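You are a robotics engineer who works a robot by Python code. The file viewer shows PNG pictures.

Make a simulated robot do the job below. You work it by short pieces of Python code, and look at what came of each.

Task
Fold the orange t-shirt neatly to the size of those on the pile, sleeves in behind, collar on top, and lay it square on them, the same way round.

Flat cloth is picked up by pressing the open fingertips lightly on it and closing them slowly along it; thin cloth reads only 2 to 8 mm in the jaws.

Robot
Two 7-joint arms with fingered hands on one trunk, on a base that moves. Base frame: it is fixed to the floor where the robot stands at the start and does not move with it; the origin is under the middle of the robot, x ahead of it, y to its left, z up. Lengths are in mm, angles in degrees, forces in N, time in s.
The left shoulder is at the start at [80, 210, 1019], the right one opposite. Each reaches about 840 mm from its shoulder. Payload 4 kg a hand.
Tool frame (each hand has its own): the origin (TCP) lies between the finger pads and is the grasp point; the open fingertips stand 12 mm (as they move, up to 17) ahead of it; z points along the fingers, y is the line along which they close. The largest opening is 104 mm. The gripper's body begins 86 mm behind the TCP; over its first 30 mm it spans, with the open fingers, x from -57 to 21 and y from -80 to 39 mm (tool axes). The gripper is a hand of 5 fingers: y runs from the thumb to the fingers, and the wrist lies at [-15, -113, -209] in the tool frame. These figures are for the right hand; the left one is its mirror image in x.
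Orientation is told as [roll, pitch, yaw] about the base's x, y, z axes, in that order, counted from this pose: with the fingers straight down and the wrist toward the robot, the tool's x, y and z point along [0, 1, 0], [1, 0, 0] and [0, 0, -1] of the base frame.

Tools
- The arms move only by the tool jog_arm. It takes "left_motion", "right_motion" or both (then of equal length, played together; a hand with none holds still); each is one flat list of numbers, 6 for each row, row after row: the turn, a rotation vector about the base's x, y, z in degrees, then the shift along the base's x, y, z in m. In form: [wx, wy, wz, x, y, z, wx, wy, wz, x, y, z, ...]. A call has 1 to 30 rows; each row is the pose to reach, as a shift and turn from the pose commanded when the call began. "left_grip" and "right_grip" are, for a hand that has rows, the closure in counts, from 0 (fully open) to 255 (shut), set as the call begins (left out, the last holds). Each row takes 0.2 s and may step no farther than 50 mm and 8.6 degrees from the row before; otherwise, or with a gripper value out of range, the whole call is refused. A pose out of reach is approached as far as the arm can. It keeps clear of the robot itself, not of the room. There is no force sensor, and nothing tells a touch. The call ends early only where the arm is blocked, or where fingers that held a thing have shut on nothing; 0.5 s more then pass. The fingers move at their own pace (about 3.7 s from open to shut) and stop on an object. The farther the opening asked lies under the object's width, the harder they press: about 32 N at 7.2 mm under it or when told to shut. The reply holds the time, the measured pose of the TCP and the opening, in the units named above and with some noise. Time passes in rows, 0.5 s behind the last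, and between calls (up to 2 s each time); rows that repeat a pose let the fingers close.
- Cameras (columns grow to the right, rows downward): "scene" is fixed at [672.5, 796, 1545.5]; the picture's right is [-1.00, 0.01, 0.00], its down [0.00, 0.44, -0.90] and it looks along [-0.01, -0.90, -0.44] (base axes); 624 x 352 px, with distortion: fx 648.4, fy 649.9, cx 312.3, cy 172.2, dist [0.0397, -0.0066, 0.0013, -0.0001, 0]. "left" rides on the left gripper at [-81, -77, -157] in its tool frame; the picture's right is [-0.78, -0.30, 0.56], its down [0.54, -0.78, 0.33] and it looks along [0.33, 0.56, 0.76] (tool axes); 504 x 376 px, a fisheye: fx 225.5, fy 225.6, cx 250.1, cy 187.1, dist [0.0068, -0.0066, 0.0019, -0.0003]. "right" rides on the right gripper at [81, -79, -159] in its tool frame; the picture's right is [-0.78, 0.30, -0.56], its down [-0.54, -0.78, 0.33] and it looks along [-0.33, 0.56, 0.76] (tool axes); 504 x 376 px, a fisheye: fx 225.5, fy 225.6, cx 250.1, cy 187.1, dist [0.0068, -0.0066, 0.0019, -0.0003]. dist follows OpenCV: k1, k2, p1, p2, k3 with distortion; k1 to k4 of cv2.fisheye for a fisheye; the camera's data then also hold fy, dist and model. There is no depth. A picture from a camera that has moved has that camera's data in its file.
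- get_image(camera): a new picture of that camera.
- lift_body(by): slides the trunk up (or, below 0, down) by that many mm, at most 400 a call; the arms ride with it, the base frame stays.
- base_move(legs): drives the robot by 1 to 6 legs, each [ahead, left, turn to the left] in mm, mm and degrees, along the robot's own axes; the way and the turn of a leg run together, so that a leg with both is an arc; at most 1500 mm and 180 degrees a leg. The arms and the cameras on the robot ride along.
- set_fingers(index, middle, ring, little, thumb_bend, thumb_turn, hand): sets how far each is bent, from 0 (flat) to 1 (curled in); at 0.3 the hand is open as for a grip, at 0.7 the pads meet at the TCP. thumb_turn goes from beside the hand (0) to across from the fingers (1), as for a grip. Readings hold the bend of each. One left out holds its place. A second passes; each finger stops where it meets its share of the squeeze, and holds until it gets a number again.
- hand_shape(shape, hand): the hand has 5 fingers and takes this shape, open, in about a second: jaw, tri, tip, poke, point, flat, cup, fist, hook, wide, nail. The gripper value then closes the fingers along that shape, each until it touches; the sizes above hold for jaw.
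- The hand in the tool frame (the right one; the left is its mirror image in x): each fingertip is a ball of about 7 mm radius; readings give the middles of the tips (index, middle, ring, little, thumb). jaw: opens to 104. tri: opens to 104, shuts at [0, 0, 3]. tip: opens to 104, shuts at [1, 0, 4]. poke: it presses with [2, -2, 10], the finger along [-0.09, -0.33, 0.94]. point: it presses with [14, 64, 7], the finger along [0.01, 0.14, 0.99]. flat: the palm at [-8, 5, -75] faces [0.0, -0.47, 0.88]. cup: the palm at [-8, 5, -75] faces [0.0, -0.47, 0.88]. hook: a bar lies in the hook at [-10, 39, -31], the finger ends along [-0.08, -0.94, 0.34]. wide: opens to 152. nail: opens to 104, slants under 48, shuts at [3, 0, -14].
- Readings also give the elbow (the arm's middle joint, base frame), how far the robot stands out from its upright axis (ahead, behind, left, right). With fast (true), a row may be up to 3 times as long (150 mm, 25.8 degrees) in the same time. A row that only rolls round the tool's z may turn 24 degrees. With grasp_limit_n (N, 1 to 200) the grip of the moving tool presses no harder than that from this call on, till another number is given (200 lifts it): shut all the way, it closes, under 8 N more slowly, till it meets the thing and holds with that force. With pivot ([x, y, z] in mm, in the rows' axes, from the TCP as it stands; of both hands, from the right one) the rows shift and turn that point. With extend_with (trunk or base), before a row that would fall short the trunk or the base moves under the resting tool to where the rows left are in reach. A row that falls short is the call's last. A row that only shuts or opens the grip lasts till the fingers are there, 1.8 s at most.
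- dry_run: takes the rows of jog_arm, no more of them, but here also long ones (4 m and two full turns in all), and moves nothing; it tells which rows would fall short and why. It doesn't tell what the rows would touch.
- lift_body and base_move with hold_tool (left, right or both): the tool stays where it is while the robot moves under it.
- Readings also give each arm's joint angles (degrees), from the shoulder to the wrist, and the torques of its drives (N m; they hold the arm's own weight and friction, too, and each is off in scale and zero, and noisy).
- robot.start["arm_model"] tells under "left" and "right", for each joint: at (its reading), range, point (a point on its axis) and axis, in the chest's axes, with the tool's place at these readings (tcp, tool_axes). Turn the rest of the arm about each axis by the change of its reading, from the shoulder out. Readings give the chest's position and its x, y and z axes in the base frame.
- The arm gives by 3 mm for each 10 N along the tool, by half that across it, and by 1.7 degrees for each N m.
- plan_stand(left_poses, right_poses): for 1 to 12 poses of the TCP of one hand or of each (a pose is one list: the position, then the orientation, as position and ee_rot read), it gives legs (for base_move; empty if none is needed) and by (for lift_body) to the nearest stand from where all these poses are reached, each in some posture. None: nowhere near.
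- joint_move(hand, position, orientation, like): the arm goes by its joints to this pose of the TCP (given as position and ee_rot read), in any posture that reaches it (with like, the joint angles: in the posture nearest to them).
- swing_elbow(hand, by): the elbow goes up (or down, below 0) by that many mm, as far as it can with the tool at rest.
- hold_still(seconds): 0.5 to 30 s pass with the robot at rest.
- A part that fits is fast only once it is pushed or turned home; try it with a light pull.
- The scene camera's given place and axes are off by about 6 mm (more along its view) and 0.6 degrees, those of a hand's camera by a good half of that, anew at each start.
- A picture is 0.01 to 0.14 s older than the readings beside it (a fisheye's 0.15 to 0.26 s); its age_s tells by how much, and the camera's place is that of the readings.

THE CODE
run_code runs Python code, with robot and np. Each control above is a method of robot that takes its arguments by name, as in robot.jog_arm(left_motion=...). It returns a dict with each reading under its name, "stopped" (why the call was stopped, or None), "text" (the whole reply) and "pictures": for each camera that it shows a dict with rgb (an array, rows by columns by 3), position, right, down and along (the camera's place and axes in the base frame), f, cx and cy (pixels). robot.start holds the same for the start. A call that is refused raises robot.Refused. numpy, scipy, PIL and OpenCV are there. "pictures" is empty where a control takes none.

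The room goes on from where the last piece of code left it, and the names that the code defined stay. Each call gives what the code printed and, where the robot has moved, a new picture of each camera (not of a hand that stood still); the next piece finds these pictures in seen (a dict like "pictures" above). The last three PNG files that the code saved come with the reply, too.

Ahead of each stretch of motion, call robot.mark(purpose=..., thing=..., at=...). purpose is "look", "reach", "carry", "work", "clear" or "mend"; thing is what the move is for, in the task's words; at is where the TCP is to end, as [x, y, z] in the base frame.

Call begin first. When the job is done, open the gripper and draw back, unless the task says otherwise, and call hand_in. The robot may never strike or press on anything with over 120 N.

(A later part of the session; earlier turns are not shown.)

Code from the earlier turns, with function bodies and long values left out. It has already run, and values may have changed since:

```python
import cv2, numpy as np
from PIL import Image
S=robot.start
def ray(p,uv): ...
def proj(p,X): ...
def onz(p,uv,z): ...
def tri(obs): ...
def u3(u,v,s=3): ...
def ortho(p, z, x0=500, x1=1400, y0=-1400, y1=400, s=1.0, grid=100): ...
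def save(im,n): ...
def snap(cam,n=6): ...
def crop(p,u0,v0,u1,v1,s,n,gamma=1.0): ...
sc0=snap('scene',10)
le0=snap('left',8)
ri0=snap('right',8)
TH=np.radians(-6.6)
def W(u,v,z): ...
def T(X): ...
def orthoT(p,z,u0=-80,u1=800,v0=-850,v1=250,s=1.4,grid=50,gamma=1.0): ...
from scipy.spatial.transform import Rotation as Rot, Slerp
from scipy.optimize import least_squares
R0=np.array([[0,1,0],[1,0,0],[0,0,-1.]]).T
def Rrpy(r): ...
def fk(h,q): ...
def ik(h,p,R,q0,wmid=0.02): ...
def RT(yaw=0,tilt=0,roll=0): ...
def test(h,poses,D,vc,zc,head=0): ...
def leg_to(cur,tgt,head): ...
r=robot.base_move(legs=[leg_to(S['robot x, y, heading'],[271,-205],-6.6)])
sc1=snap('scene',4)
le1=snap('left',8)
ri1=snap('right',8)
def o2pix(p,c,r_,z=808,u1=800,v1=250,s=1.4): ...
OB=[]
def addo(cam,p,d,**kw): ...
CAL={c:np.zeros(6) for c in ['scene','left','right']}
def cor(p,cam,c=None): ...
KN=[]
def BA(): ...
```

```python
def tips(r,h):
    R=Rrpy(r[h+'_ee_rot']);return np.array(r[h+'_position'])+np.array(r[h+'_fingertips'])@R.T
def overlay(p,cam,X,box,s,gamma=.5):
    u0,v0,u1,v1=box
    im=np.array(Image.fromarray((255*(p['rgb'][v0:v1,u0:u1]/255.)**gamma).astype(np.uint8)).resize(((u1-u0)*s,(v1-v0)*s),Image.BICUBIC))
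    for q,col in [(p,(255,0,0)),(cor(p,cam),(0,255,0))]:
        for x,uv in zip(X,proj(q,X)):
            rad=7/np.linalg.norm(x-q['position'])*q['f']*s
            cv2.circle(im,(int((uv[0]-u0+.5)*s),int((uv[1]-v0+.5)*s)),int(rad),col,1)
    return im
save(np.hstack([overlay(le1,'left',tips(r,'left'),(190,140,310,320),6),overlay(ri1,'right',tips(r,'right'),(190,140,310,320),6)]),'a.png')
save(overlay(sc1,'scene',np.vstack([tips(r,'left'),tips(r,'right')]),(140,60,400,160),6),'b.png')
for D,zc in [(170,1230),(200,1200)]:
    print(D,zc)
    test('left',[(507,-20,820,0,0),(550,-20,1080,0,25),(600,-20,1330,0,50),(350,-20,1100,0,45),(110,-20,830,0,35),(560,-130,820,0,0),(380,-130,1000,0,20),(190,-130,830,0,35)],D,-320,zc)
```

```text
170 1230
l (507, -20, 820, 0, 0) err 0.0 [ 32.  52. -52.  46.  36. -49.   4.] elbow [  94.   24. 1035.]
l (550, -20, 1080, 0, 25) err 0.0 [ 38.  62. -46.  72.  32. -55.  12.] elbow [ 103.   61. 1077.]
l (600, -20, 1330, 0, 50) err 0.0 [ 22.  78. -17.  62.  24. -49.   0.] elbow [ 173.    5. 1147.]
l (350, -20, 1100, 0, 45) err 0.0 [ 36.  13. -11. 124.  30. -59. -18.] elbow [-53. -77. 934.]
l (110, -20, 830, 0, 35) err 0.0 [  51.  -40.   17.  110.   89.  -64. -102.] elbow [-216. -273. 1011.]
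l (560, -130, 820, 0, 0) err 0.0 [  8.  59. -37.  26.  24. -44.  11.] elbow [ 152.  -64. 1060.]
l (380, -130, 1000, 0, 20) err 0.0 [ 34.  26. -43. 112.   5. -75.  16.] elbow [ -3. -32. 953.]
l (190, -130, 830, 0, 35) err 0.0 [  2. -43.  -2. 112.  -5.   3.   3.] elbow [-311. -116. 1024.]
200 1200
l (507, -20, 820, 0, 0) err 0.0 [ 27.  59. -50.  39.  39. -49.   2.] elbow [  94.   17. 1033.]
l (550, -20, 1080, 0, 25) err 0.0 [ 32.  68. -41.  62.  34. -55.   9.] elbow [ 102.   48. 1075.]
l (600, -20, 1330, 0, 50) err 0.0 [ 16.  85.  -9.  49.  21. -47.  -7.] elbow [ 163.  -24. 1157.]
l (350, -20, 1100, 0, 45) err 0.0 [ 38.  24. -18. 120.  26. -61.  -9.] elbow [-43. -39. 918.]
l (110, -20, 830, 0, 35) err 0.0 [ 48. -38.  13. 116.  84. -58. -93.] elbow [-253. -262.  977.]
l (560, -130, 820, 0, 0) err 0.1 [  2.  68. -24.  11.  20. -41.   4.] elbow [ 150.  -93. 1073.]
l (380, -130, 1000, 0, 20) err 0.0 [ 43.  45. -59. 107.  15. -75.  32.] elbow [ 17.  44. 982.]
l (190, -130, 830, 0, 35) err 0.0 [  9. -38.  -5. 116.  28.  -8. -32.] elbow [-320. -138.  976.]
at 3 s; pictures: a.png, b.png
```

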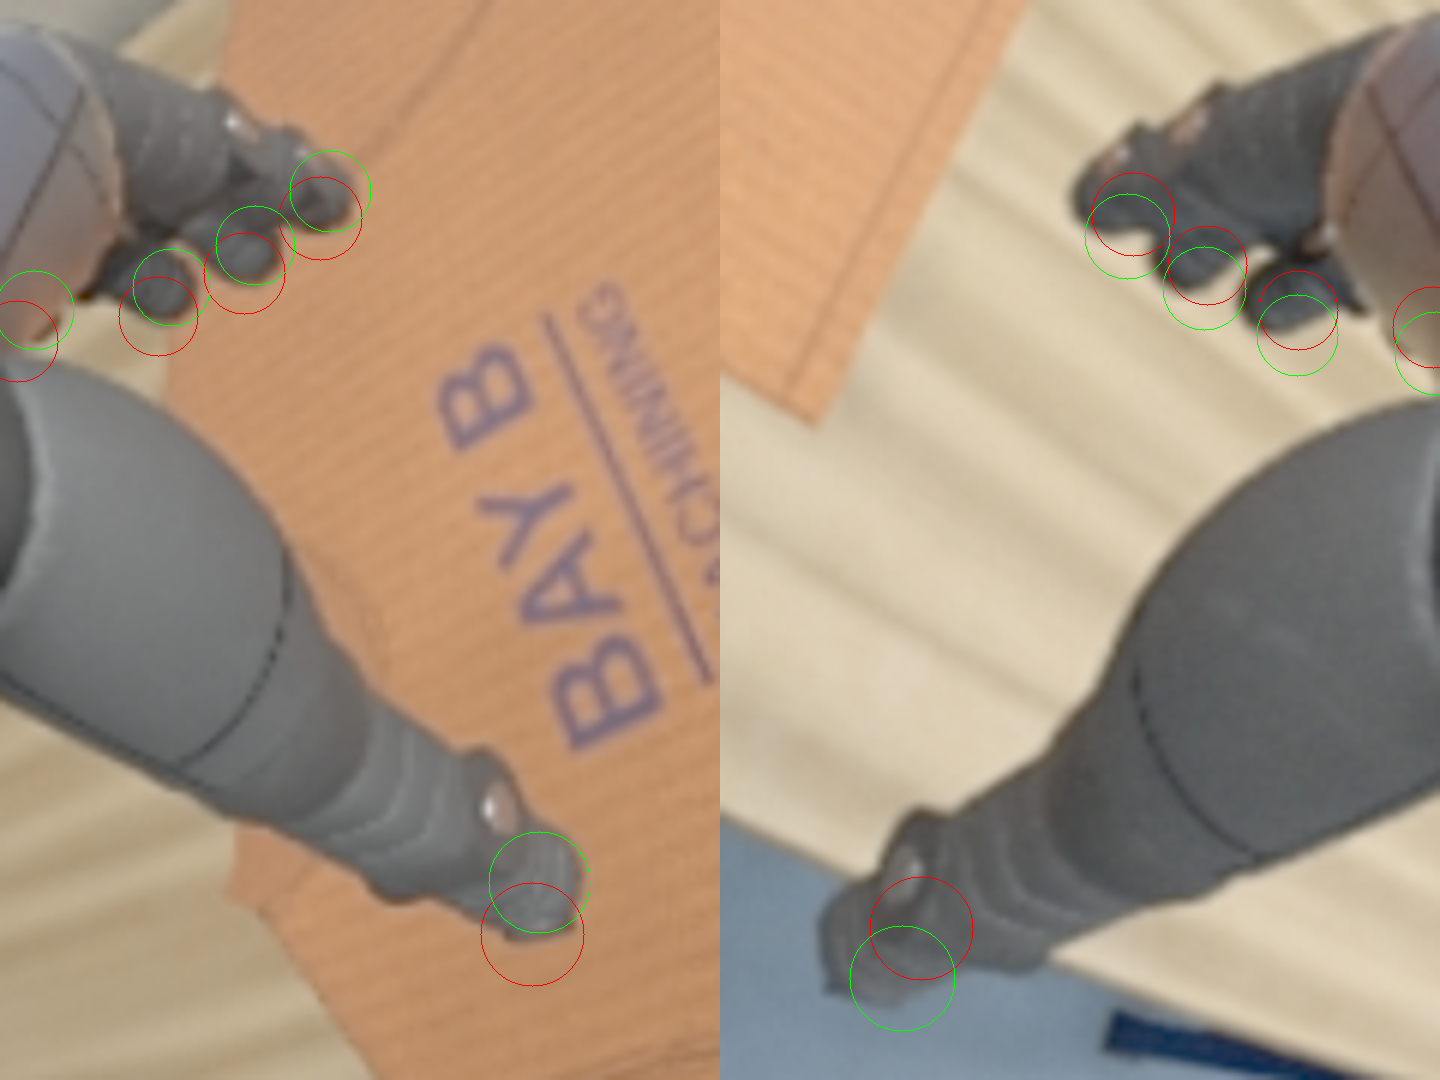

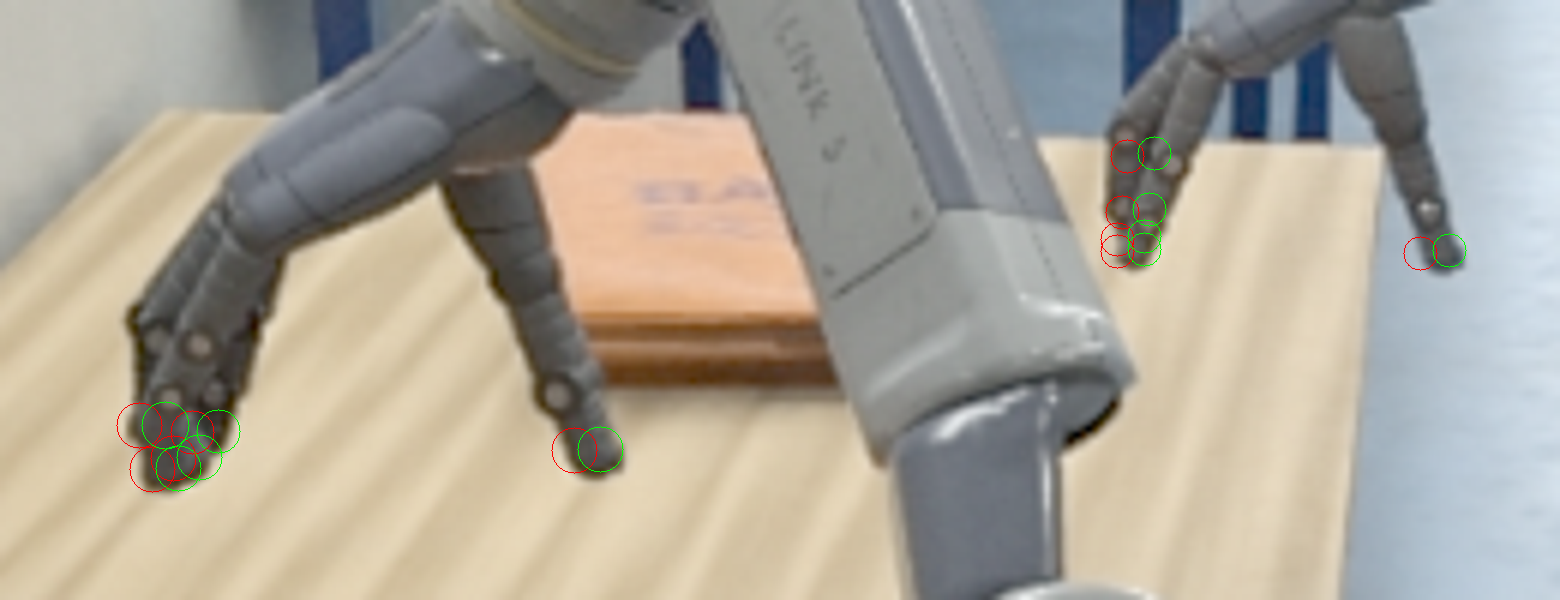

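```python
def cp(c,r_,u0,v0,s): return np.array([u0+(c+.5)/s-.5,v0+(r_+.5)/s-.5])
tl,tr=tips(r,'left'),tips(r,'right')
for i,q in zip([0,1,2,4],[(318,196),(244,254),(161,288),(535,895)]): KN.append(('left',le1,tl[i],cp(*q,190,140,6)))
for i,q in zip([0,1,2,4],[(392,198),(470,258),(559,300),(148,958)]): KN.append(('right',ri1,tr[i],cp(*q,190,140,6)))
KN.append(('scene',sc1,tl[4],cp(596,452,140,60,6)));KN.append(('scene',sc1,tr[4],cp(1443,253,140,60,6)))
BA()
D,zc=180,1200
print('step3: hem corners, closing along v')
test('left',[(340,-610,820,-30,0),(340,-610,820,-90,0),(340,-320,1130,-90,0),(340,-20,840,-90,0),(340,-20,840,-90,30)],D,-320,zc)
test('left',[(130,-610,820,-30,0),(130,-610,820,-90,0),(130,-320,1130,-90,0),(130,-20,840,-90,0)],D,-320,zc)
test('right',[(130,-610,820,30,0),(130,-610,820,90,0),(130,-320,1130,90,0),(130,-20,840,90,0),(130,-20,840,90,-20)],D,-320,zc)
test('right',[(340,-610,820,30,0),(340,-610,820,90,0),(340,-320,1130,90,0),(340,-20,840,90,0),(340,-20,840,90,-20)],D,-320,zc)
```

```text
scene [-2.19, -1.28, 6.06, -0.03, -0.25, 0.01]
left [-1.42, 3.52, -5.48, -0.07, 0.44, -0.07]
right [4.58, 1.07, 9.32, 0.07, -0.12, -0.26]
z 804.2401088461139 +- 1.125806854193357 rms 0.7803395665596817
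farm [ 619.7 -244.7  804.2]
fcol [445.9  38.5 804.2]
fhem [ 618.3 -659.8  804.2]
flow [ 670.2 -264.1  804.2]
ftip [ 749.9 -130.1  804.2]
lf [ 455.4 -190.6  804.2]
ln [ 288.2 -190.9  804.2]
low [  76.6 -265.5  804.2]
narm [ 122.7 -246.2  804.2]
ncol [292.9  40.2 804.2]
nhem [ 123.9 -660.7  804.2]
tip [  -8.7 -132.3  804.2]
step3: hem corners, closing along v
l (340, -610, 820, -30, 0) err 0.0 [-41.  68. -63.  21.  33. -48.  42.] elbow [ 117. -275. 1078.]
l (340, -610, 820, -90, 0) err 20.0 [-40.  73. -18.   2.  53. -52. -65.] elbow [ 116. -285. 1093.]
l (340, -320, 1130, -90, 0) err 0.0 [ 15.  89. -55.  64.  97. -93. -39.] elbow [ 183.  -17. 1181.]
l (340, -20, 840, -90, 0) err 0.0 [ 50.  65. -78.  52. 100. -85. -93.] elbow [  56.  112. 1071.]
l (340, -20, 840, -90, 30) err 0.1 [  38.   62.  -50.   14.  104. -106. -119.] elbow [  92.   63. 1048.]
l (130, -610, 820, -30, 0) err 0.0 [-40.  53. -68.  65.  13. -77.  71.] elbow [  90. -244. 1013.]
l (130, -610, 820, -90, 0) err 0.0 [-28.  50. -61.  63.  50. -56. -12.] elbow [ 105. -200. 1002.]
l (130, -320, 1130, -90, 0) err 0.0 [ 30.  91. -57. 112. 107. -83.  -3.] elbow [ 149.   56. 1194.]
l (130, -20, 840, -90, 0) err 0.0 [  92.   74. -110.  100.  109.  -69.  -89.] elbow [-133.  181. 1123.]
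r (130, -610, 820, 30, 0) err 0.0 [ 10. -11.  32. 119.  41. -94. -62.] elbow [-174. -505.  910.]
r (130, -610, 820, 90, 0) err 0.0 [-82. -46.  87.  99.  83. -94. -87.] elbow [-153. -739.  991.]
r (130, -320, 1130, 90, 0) err 144.5 [-107.  -66.  114.  136.  109.  -74.  -26.] elbow [ -40. -793. 1072.]
r (130, -20, 840, 90, 0) err 0.0 [-49.  41. -16.  63.  27. -70. -27.] elbow [  21. -393.  962.]
r (130, -20, 840, 90, -20) err 0.0 [-46.  64. -54.  41.  50. -74. -13.] elbow [  94. -351. 1058.]
r (340, -610, 820, 30, 0) err 0.0 [ 65.  38. -64.  84.  52. -68. -31.] elbow [ -43. -696.  958.]
r (340, -610, 820, 90, 0) err 0.0 [ 49.  62. -76.  50.  98. -84. -95.] elbow [  56. -741. 1058.]
r (340, -320, 1130, 90, 0) err 0.0 [ 17.  92. -61.  64. 104. -89. -40.] elbow [ 179. -635. 1202.]
r (340, -20, 840, 90, 0) err 19.5 [-41.  75. -28.   2.  62. -53. -63.] elbow [ 120. -351. 1104.]
r (340, -20, 840, 90, -20) err 56.5 [-46.  78.  -4.   2.  17. -61. -48.] elbow [  99. -322. 1116.]
at 3 s; pictures: none, as the robot has not moved
```

```python
robot.mark(purpose='reach',thing='orange t-shirt',at=W(505,-25,820).tolist())
r=robot.base_move(legs=[leg_to([272.5,-202.5,-6.4],W(-180,-325,0),-6.6)])
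print(r['stopped'],r['robot x, y, heading'])
r=robot.lift_body(by=180,hold_tool='both')
print(r['text'])
```

```text
None [406.4, -299.8, -7.0]
t: 8.1
left_position: [993.5, -373.8, 1103.2]
left_ee_rot: [0.0, 0.1, -6.5]
left_finger_gap: 103.8
left_shape: jaw
left_bend: [0.3, 0.3, 0.3, 0.3, 0.3, 0.97]
left_fingertips: [[-6.4, 57.8, 3.0], [10.9, 58.6, 4.1], [27.7, 59.3, 0.5], [43.1, 56.2, -19.5], [0.1, -58.8, 1.2]]
left_joint angles: [2.4, 82.1, -51.6, 72.9, 35.5, -101.3, 48.5]
left_joint torques: [-0.65, 15.12, 5.58, 2.71, -0.6, 0.4, -0.16]
left_elbow: [804.0, -109.0, 1143.0]
right_position: [704.9, -735.3, 1033.8]
right_ee_rot: [0.1, 0.1, -6.6]
right_finger_gap: 103.8
right_shape: jaw
right_bend: [0.3, 0.3, 0.3, 0.3, 0.3, 0.97]
right_fingertips: [[5.9, 57.8, 2.9], [-10.9, 59.1, 3.8], [-28.0, 58.7, -1.2], [-43.4, 58.1, -19.2], [-0.2, -59.2, 1.4]]
right_joint angles: [104.9, 67.7, -62.7, 121.9, 77.6, -87.4, 7.8]
right_joint torques: [-0.56, 10.21, 5.22, 0.26, 0.0, 0.54, 0.06]
right_elbow: [342.0, -768.0, 1074.0]
trunk travel left (down, up): [-574.0, 266.0]
robot x, y, heading: [406.4, -299.8, -7.0]
stands out: [670.0, 270.0, 310.0, 540.0]
chest position: [407.1, -303.2, 1196.5]
chest axes: [[0.9932, -0.1161, -0.0022], [0.1161, 0.9932, 0.0013], [0.0021, -0.0015, 1.0]]
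at 8 s; pictures: scene, right, left
```

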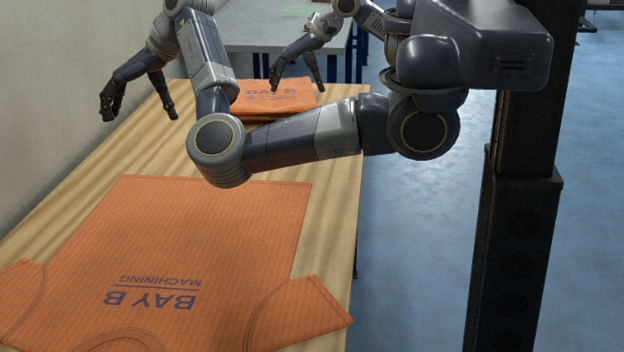

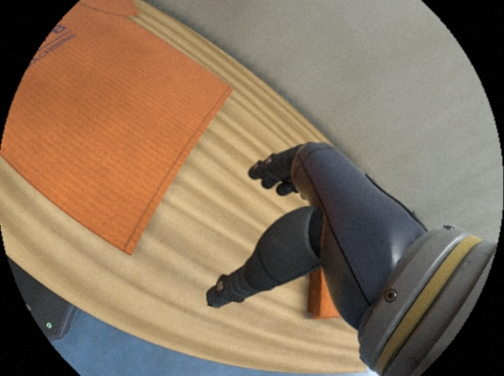

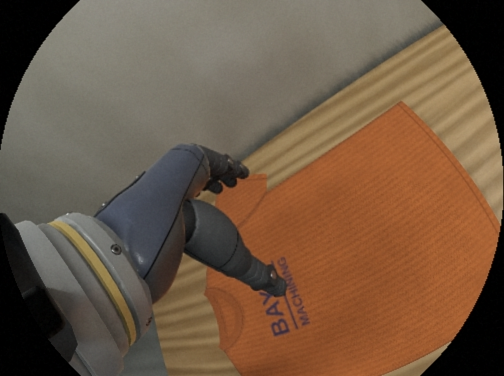

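```python
le2=snap('left',6);ri2=snap('right',6)
RZ=Rot.from_euler('z',TH).as_matrix()
def PT(u,v,z,yaw=0,tilt=0,roll=0): return (W(u,v,z),RZ@RT(yaw,tilt,roll))
def meas(r,h): return (np.array(r[h+'_position'],float),Rrpy(r[h+'_ee_rot']))
def par(P):
    p,R=P;e=Rot.from_matrix(RZ.T@R@R0.T).as_euler('ZYX',degrees=True)
    return np.r_[T(p),e[0],-e[1],e[2]]
CMD={h:meas(r,h) for h in ['left','right']}
from scipy.interpolate import PchipInterpolator
def path(h,wps,n,ease=True,ts=None,start=None):
    # waypoints (u,v,z,yaw,tilt,roll) from the commanded pose on, n rows
    A=np.array([par(CMD[h]) if start is None else start]+[list(w)+[0]*(6-len(w)) for w in wps],float)
    if ts is None:
        d=np.maximum(np.linalg.norm(np.diff(A[:,:3],axis=0),axis=1),np.linalg.norm(np.diff(A[:,3:],axis=0),axis=1)*5)+1e-3
        ts=np.r_[0,np.cumsum(d)]/d.sum()
    s=np.arange(1,n+1)/n
    if ease:
        g=np.linspace(0,1,401);vel=np.clip(np.minimum(g,1-g)/.2,.12,1);c=np.cumsum(vel);c=(c-c[0])/(c[-1]-c[0]);s=np.interp(s,g,c)
    return list(PchipInterpolator(ts,A)(s))
def rows(h,pl):
    p0,Rc=CMD[h];out=[]
    for w in pl:
        p,R=PT(*w);out+=list(Rot.from_matrix(R@Rc.T).as_rotvec(degrees=True))+list((p-p0)/1000)
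    return [float(x) for x in out]
def show(r):
    print('t',r['t'],'stopped',r['stopped'])
    for h in ['left','right']:
        print(h,'at',par(meas(r,h)),'cmd',par(CMD[h]),'gap',r[h+'_finger_gap'],'elbow',T(r[h+'_elbow']).round())
        print('   q',r[h+'_joint angles'],'tq',r[h+'_joint torques']);print('   tips',r[h+'_fingertips'],'bend',r[h+'_bend'])
    print('chest',T(r['chest position']))
def steps(h,pl):
    Q=[CMD[h]]+[PT(*w) for w in pl]
    return max(np.linalg.norm(a[0]-b[0]) for a,b in zip(Q,Q[1:])),max(np.degrees(Rot.from_matrix(a[1]@b[1].T).magnitude()) for a,b in zip(Q,Q[1:]))
def go(L=None,R=None,lg=None,rg=None,dry=False,quiet=False,**kw):
    global r
    a={}
    if L is not None: a['left_motion']=rows('left',L)
    if R is not None: a['right_motion']=rows('right',R)
    if dry:
        print([steps(h,p) for h,p in (('left',L),('right',R)) if p is not None]);print(robot.dry_run(**a)['text']);return
    if lg is not None: a['left_grip']=lg
    if rg is not None: a['right_grip']=rg
    r=robot.jog_arm(**a,**kw)
    if L is not None: CMD['left']=PT(*L[-1])
    if R is not None: CMD['right']=PT(*R[-1])
    if r['stopped'] or 'short' in r['text']: print(r['text'])
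    if not quiet: show(r)
    return r
L=path('left',[(490,-70,920),(509,-28,850)],14);R=path('right',[(460,-640,920),(509,-628,850)],14)
go(L,R,dry=True)
def seq(h,wps,n=3):
    out=[];st=None
    for w in wps:
        out+=path(h,[w],n,False,start=st);st=out[-1]
    return out
go(seq('left',[(509,-28,820),(560,-28,1080,0,25),(620,-28,1340,0,50),(360,-28,1080,0,45),(100,-28,825,0,35)],6),seq('right',[(509,-628,820),(560,-628,1080,0,25),(620,-628,1340,0,50),(360,-628,1080,0,45),(100,-628,825,0,35)],6),dry=True)
save(orthoT(cor(le2,'left'),805),'o_le.png');save(orthoT(cor(ri2,'right'),805,v0=-1300,v1=-200),'o_ri.png')
```

```text
[(np.float64(38.330868751894556), np.float64(0.023362462340303515)), (np.float64(40.1129770554132), np.float64(0.02346355716119109))]
every row is in reach
left fingertips at the last pose, as now bent (base frame): [[1181.0, -98.0, 848.0], [1184.0, -81.0, 847.0], [1187.0, -64.0, 851.0], [1186.0, -49.0, 870.0], [1065.0, -78.0, 849.0]]
right fingertips at the last pose, as now bent (base frame): [[1114.0, -681.0, 849.0], [1113.0, -698.0, 848.0], [1111.0, -715.0, 852.0], [1107.0, -730.0, 871.0], [997.0, -674.0, 850.0]]
[(np.float64(70.75943399299432), np.float64(4.166666666666671)), (np.float64(69.14152559042319), np.float64(4.166666666666671))]
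right hand would fall short: row 28, 29, 30 (row 28: joint 1, 3 at its end (1 is at the shoulder); short by 22.0 mm and 0.0 degrees; another posture of the arm reaches the last pose; with extend_with the robot looks for a place from which the rows are in reach)
left fingertips at the last pose, as now bent (base frame): [[766.0, -50.0, 857.0], [769.0, -33.0, 857.0], [770.0, -16.0, 861.0], [758.0, 1.0, 875.0], [671.0, -33.0, 791.0]]
right fingertips at the last pose, as now bent (base frame): [[699.0, -633.0, 857.0], [698.0, -650.0, 857.0], [694.0, -667.0, 860.0], [680.0, -680.0, 875.0], [602.0, -628.0, 791.0]]
at 8 s; pictures: scene, o_le.png, o_ri.png
```

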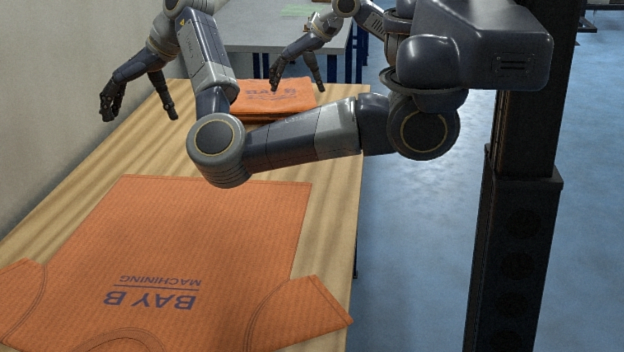

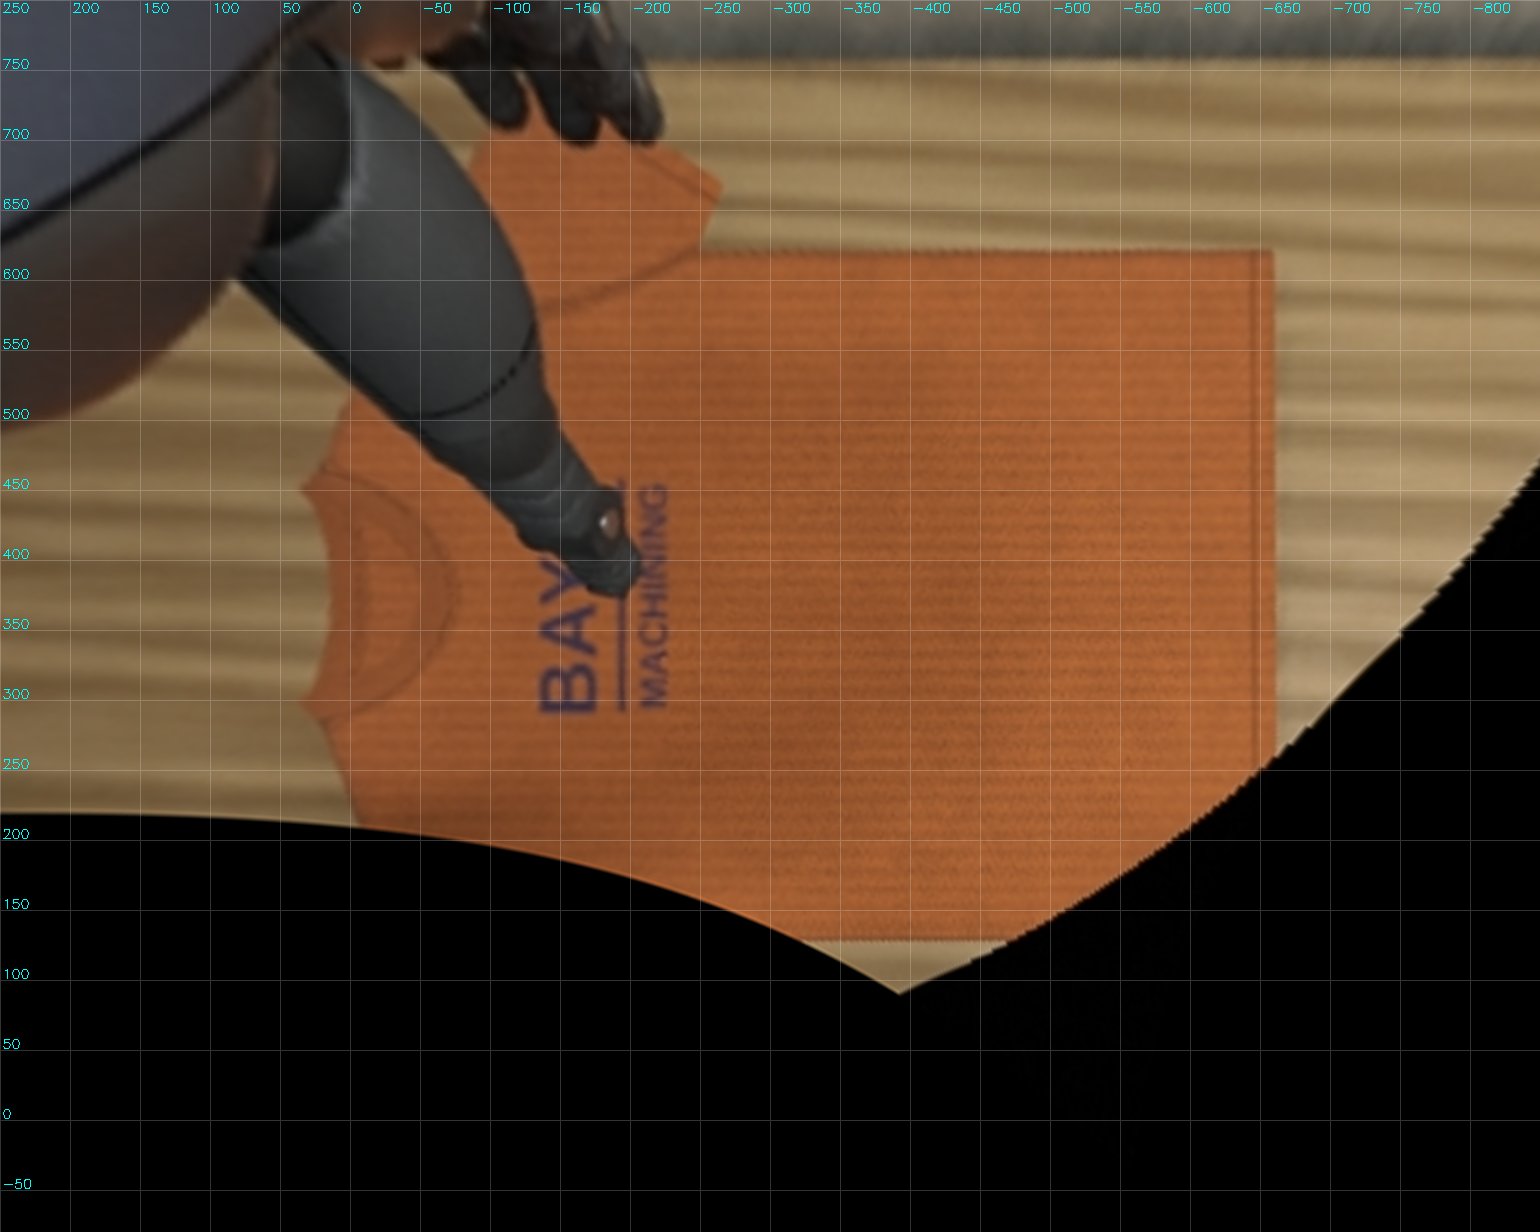

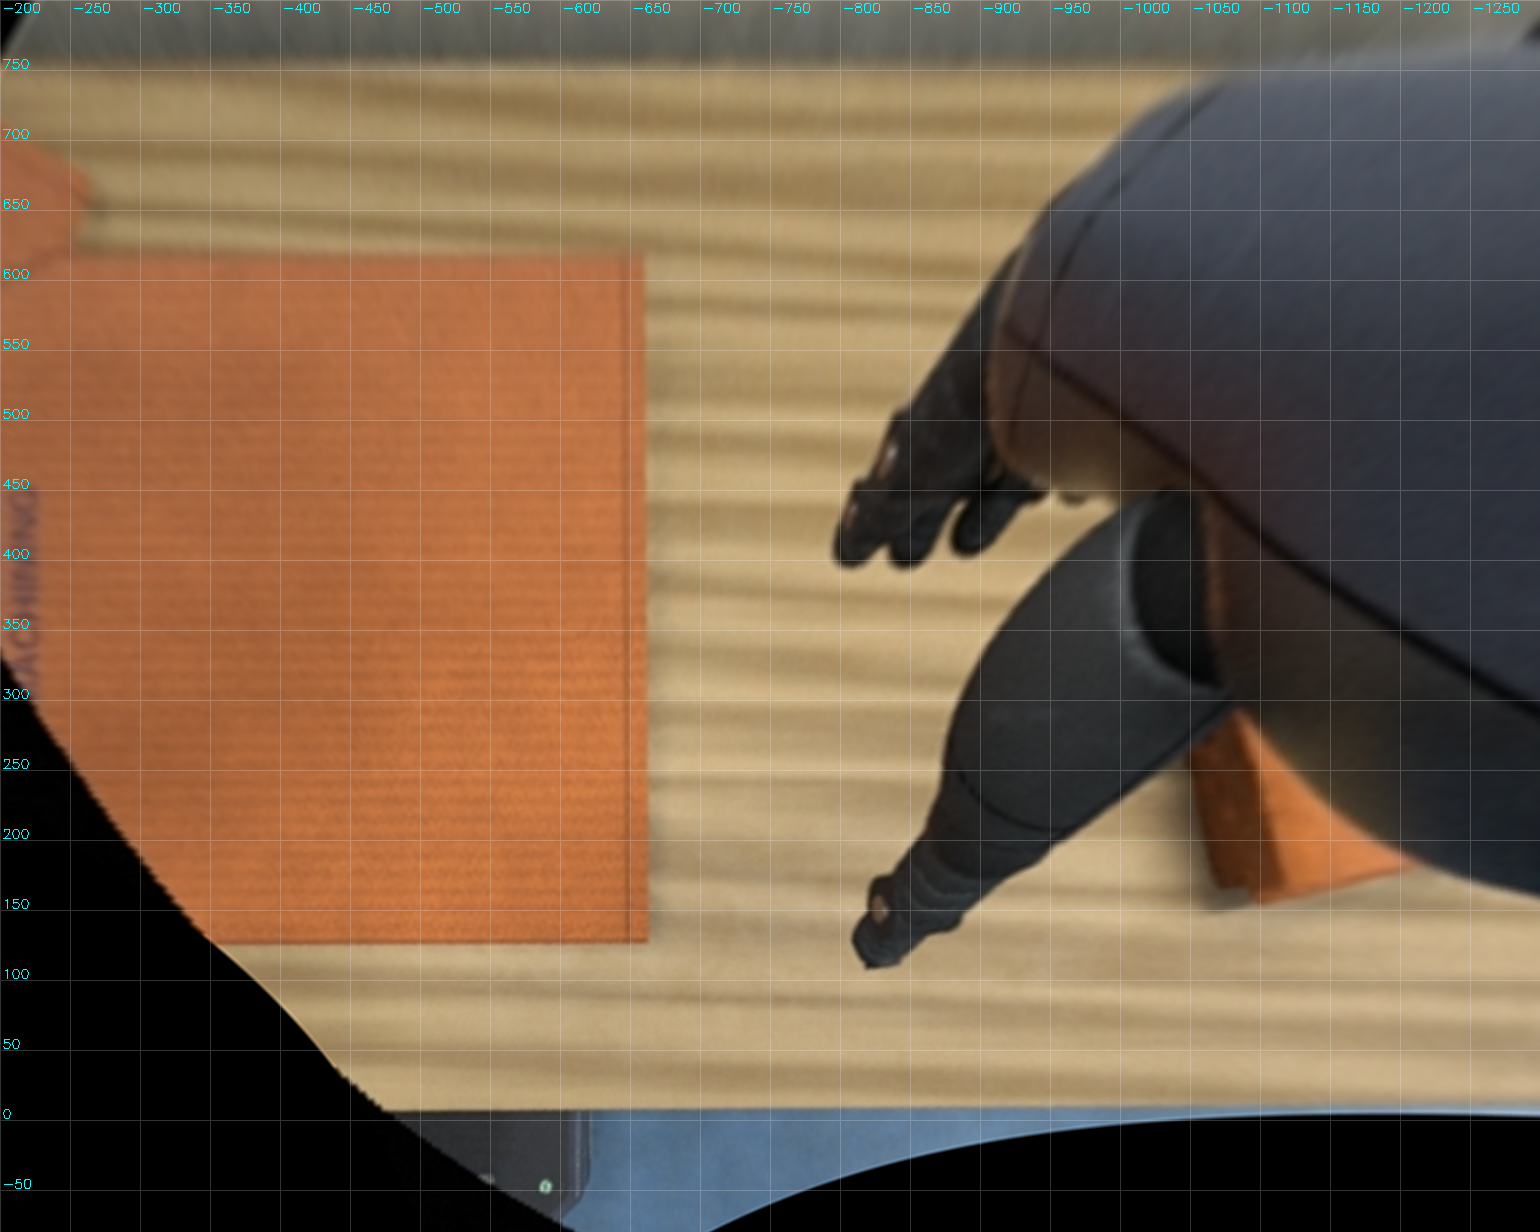

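```python
robot.mark(purpose='reach',thing='orange t-shirt',at=W(511,-30,820).tolist())
L=path('left',[(492,-65,915),(511,-30,842)],14);R=path('right',[(465,-645,915),(511,-636,842)],14)
go(L,R,lg=110,rg=110);
```

```text
t 12.0 stopped None
left at [509.5 -28.2 843.4   0.2  -0.1   0. ] cmd [511. -30. 842.   0.  -0.   0.] gap 57.7 elbow [  97.   31. 1027.]
   q [32.6, 57.2, -53.4, 50.7, 38.0, -55.7, 7.4] tq [0.05, 14.78, 4.35, 6.12, -0.02, 0.68, -0.09]
   tips [[-7.1, 36.5, 4.1], [10.6, 37.3, 4.6], [27.1, 36.7, 0.0], [43.4, 38.5, -11.9], [-0.8, -37.3, 3.5]] bend [0.47, 0.47, 0.47, 0.47, 0.49, 1.0]
right at [ 509.8 -634.1  843.6    0.    -0.1    0.1] cmd [ 511. -636.  842.    0.   -0.    0.] gap 58.9 elbow [  98. -710. 1062.]
   q [37.0, 64.0, -70.4, 49.3, 51.3, -50.1, 11.2] tq [0.05, 16.65, 4.62, 2.81, -0.09, 0.63, -0.06]
   tips [[6.3, 37.1, 3.6], [-10.6, 36.8, 4.0], [-26.4, 37.6, 0.3], [-43.0, 39.4, -12.2], [0.4, -38.0, 3.4]] bend [0.47, 0.47, 0.47, 0.47, 0.48, 1.0]
chest [-178.2 -324.6 1199.1]
at 12 s; pictures: scene, right, left
```

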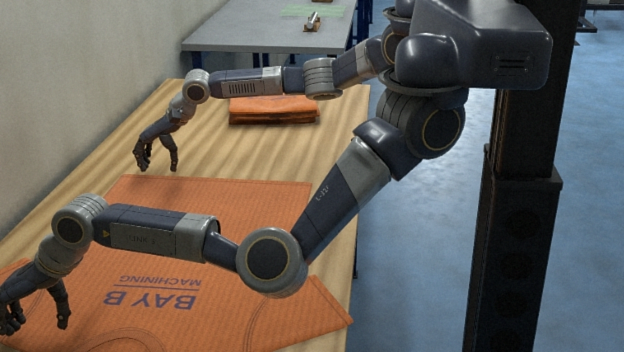

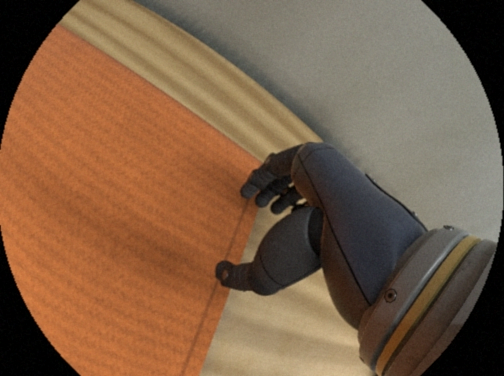

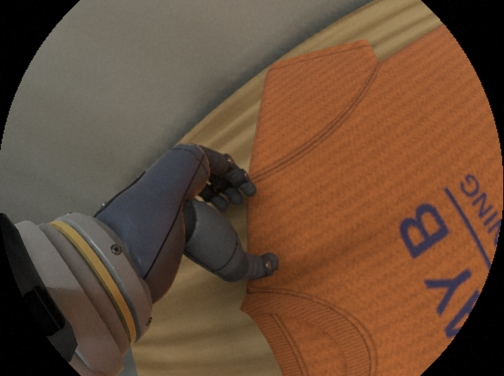

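```python
le3=snap('left',6);ri3=snap('right',6)
def mark_pts(im,X,u1,v1,s,col=(0,255,0)):
    for x in T(X): cv2.circle(im,(int((v1-x[1])*s),int((u1-x[0])*s)),int(7*s),col,1)
    return im
a=mark_pts(orthoT(cor(le3,'left'),805,u0=330,u1=780,v0=-290,v1=70,s=2.5),tips(r,'left'),780,70,2.5)
b=mark_pts(orthoT(cor(ri3,'right'),805,u0=330,u1=780,v0=-730,v1=-450,s=2.5),tips(r,'right'),780,-450,2.5)
save(np.hstack([a,b]),'a.png')
for i in range(4):
    q=robot.get_image(camera='left');print(q['pictures']['left']['position'], q.get('left_position'))
```

```text
[1041.3 -157.5 1001.4] None
[1041.3 -157.5 1001.4] None
[1041.3 -157.5 1001.4] None
[1041.3 -157.5 1001.4] None
at 12 s; pictures: a.png
```

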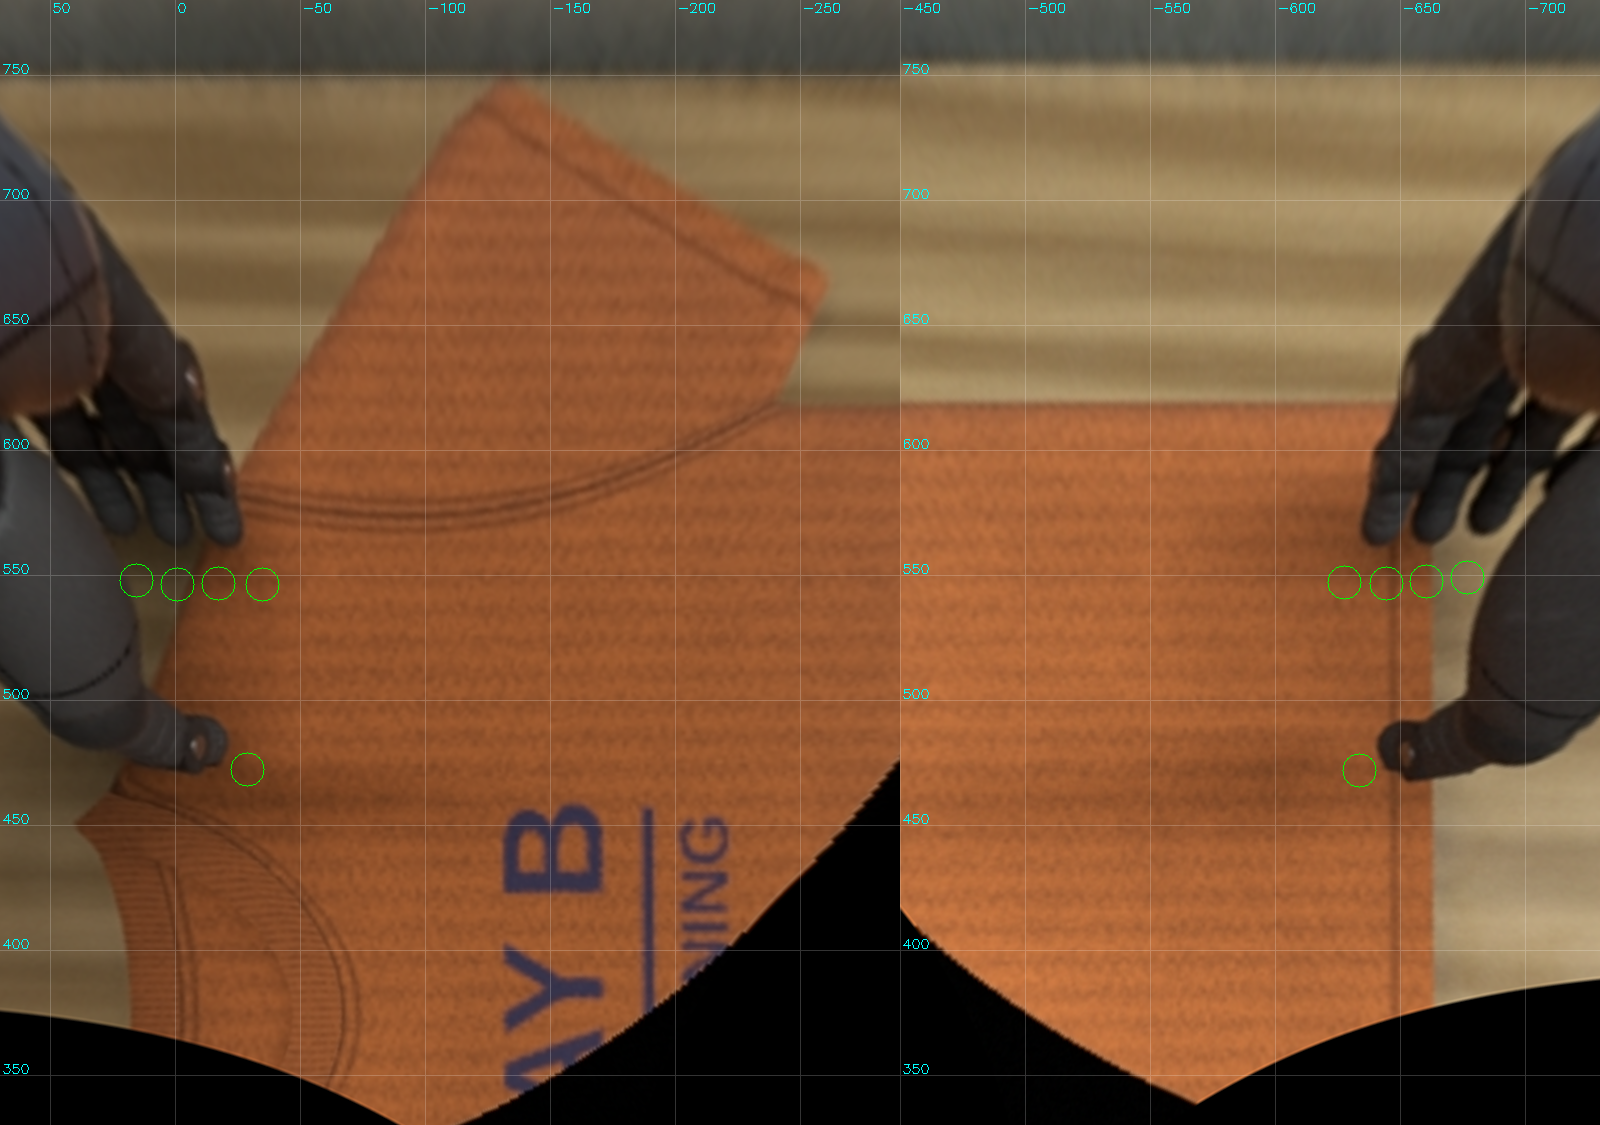

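```python
go(path('left',[(512,-31,814)],5),path('right',[(512,-638,814)],5));
```

```text
t 13.3 stopped None
left at [510.8 -29.4 815.7   0.1  -0.1  -0. ] cmd [512. -31. 814.   0.  -0.   0.] gap 57.7 elbow [  96.   23. 1020.]
   q [31.2, 55.6, -53.3, 47.0, 37.7, -51.6, 6.2] tq [-0.1, 14.68, 4.08, 6.19, -0.02, 0.74, -0.08]
   tips [[-7.1, 36.5, 4.1], [10.6, 37.3, 4.6], [27.1, 36.7, 0.0], [43.4, 38.5, -11.9], [-0.8, -37.3, 3.5]] bend [0.47, 0.47, 0.47, 0.47, 0.49, 1.0]
right at [ 510.8 -636.1  815.4    0.    -0.1    0. ] cmd [ 512. -638.  814.    0.   -0.    0.] gap 58.9 elbow [ 100. -704. 1055.]
   q [35.8, 62.5, -71.8, 45.3, 52.3, -45.9, 9.7] tq [-0.09, 16.9, 4.54, 3.08, -0.21, 0.62, 0.01]
   tips [[6.3, 37.1, 3.6], [-10.6, 36.8, 4.0], [-26.4, 37.6, 0.3], [-43.0, 39.4, -12.2], [0.4, -37.0, 2.9]] bend [0.47, 0.47, 0.47, 0.47, 0.48, 1.0]
chest [-178.1 -324.6 1199. ]
at 13 s; pictures: scene, right, left
```

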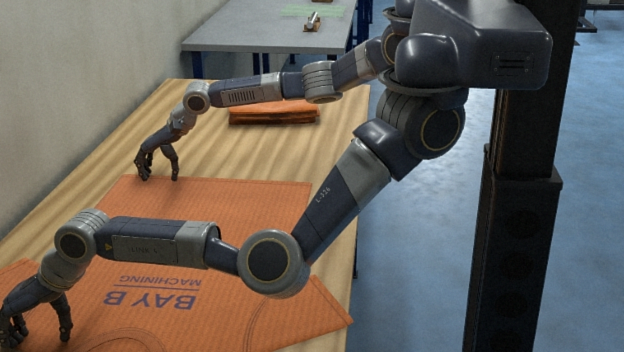

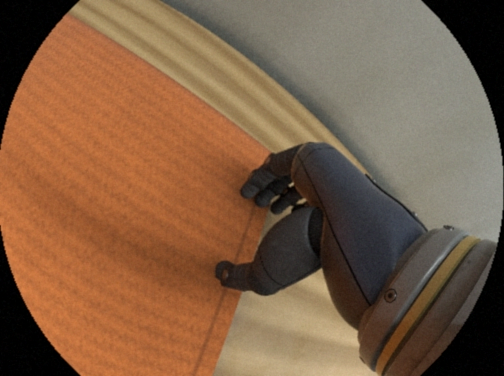

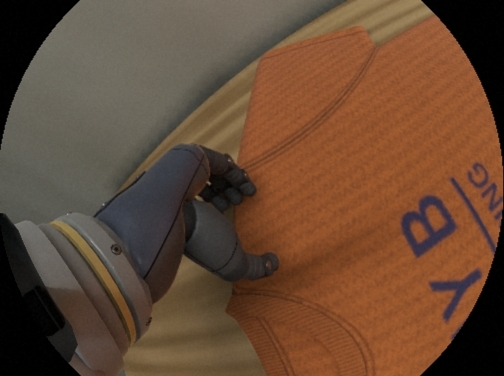

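```python
def jac(r,h):
    q=np.array(r[h+'_joint angles']);p,R_,_=fk(h,q);J=[]
    for i in range(7):
        d=q.copy();d[i]+=.01;J.append((fk(h,d)[0]-p)/np.radians(.01)/1000)
    return np.array(J)
def fz(r,ref,h):
    J=jac(r,h)[:,2];d=np.array(r[h+'_joint torques'])-np.array(ref[h+'_joint torques'])
    return -float(J@d/(J@J))
ref=r
cl,cr=par(CMD['left']),par(CMD['right'])
for k in range(3):
    cl[2]-=2.5;cr[2]-=2.5
    go([cl.copy()],[cr.copy()],quiet=True)
    f=[fz(r,ref,h) for h in ('left','right')];print(cl[2],r['left_position'][2],r['right_position'][2],f,jac(r,'left')[:,2].round(2).tolist())
    if max(map(abs,f))>3: break
show(r)
```

```text
811.5 813.4 813.9 [3.7543658910026614, 1.6047400586276543] [-0.0, 0.57, 0.2, 0.31, 0.01, 0.12, 0.01]
t 14.4 stopped None
left at [510.5 -29.6 813.4   0.1   0.1   0. ] cmd [512.  -31.  811.5   0.   -0.    0. ] gap 57.7 elbow [  95.   23. 1019.]
   q [31.1, 55.3, -53.3, 46.8, 37.5, -51.0, 6.2] tq [0.05, 12.6, 2.82, 5.23, 0.06, 0.35, -0.07]
   tips [[-7.0, 38.3, 4.0], [10.6, 37.3, 4.6], [27.1, 36.7, 0.0], [43.4, 38.5, -11.9], [-0.8, -37.3, 3.5]] bend [0.47, 0.47, 0.47, 0.47, 0.49, 1.0]
right at [ 510.9 -636.3  813.9    0.    -0.     0.1] cmd [ 512.  -638.   811.5    0.    -0.     0. ] gap 58.9 elbow [  99. -703. 1054.]
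   q [35.6, 62.3, -71.6, 44.8, 52.4, -45.6, 9.4] tq [-0.22, 16.29, 3.8, 2.36, -0.1, 0.51, -0.01]
   tips [[6.3, 37.1, 3.6], [-10.6, 36.8, 4.0], [-26.4, 37.6, 0.3], [-43.0, 39.4, -12.2], [-0.2, -37.5, 3.2]] bend [0.47, 0.47, 0.47, 0.47, 0.48, 1.0]
chest [-178.7 -324.6 1199.1]
at 14 s; pictures: scene
```

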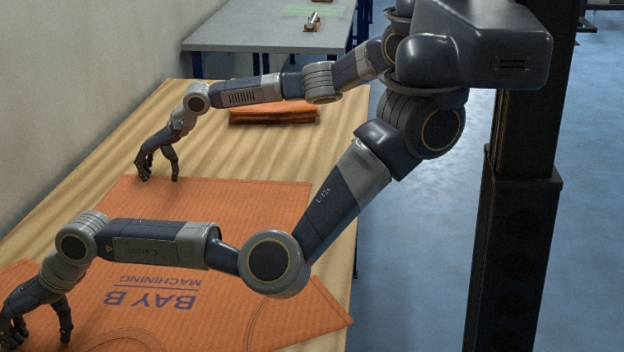

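```python
cl[2]=809.7;cr[2]=809.2
go([cl]*12,[cr]*12,lg=255,rg=255)
print([fz(r,ref,h) for h in ('left','right')])
def hands(n='h.png',box=(150,110,370,330),s=4,g=.7,k=3):
    ims=[]
    for c in ('left','right'):
        p=snap(c,k);u0,v0,u1,v1=box
        if c=='right': u0,u1=504-u1,504-u0
        ims.append(np.array(Image.fromarray((255*(p['rgb'][v0:v1,u0:u1]/255.)**g).astype(np.uint8)).resize(((u1-u0)*s,(v1-v0)*s),Image.BICUBIC)))
    save(np.hstack(ims),n)
hands()
```

```text
t 17.2 stopped None
left at [510.8 -30.8 814.1   0.1   0.1   0. ] cmd [512.  -31.  809.7   0.   -0.    0. ] gap 0.0 elbow [  97.   22. 1019.]
   q [30.8, 55.5, -53.2, 46.3, 37.7, -51.0, 6.1] tq [1.22, 12.18, 2.65, 4.05, -0.36, 0.31, -0.24]
   tips [[-5.1, 5.1, 4.9], [10.7, 3.6, 4.1], [27.5, -0.1, 0.7], [43.2, 1.9, -12.5], [-0.3, -11.0, 3.8]] bend [0.69, 0.71, 0.72, 0.72, 0.7, 1.0]
right at [ 510.4 -636.3  813.7    0.    -0.1    0.1] cmd [ 512.  -638.   809.2    0.    -0.     0. ] gap 0.0 elbow [ 100. -703. 1054.]
   q [35.4, 62.3, -71.5, 44.5, 52.4, -45.5, 9.2] tq [0.1, 14.37, 3.08, 1.95, -0.25, 0.43, -0.05]
   tips [[6.6, 2.6, 4.4], [-9.9, 2.3, 3.4], [-27.3, 0.6, 1.4], [-42.9, 1.8, -12.0], [0.0, -12.2, 2.3]] bend [0.7, 0.71, 0.71, 0.72, 0.68, 1.0]
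chest [-179.9 -324.7 1199. ]
[5.1255325642136995, 4.71738878020198]
at 18 s; pictures: scene, right, left, h.png
```

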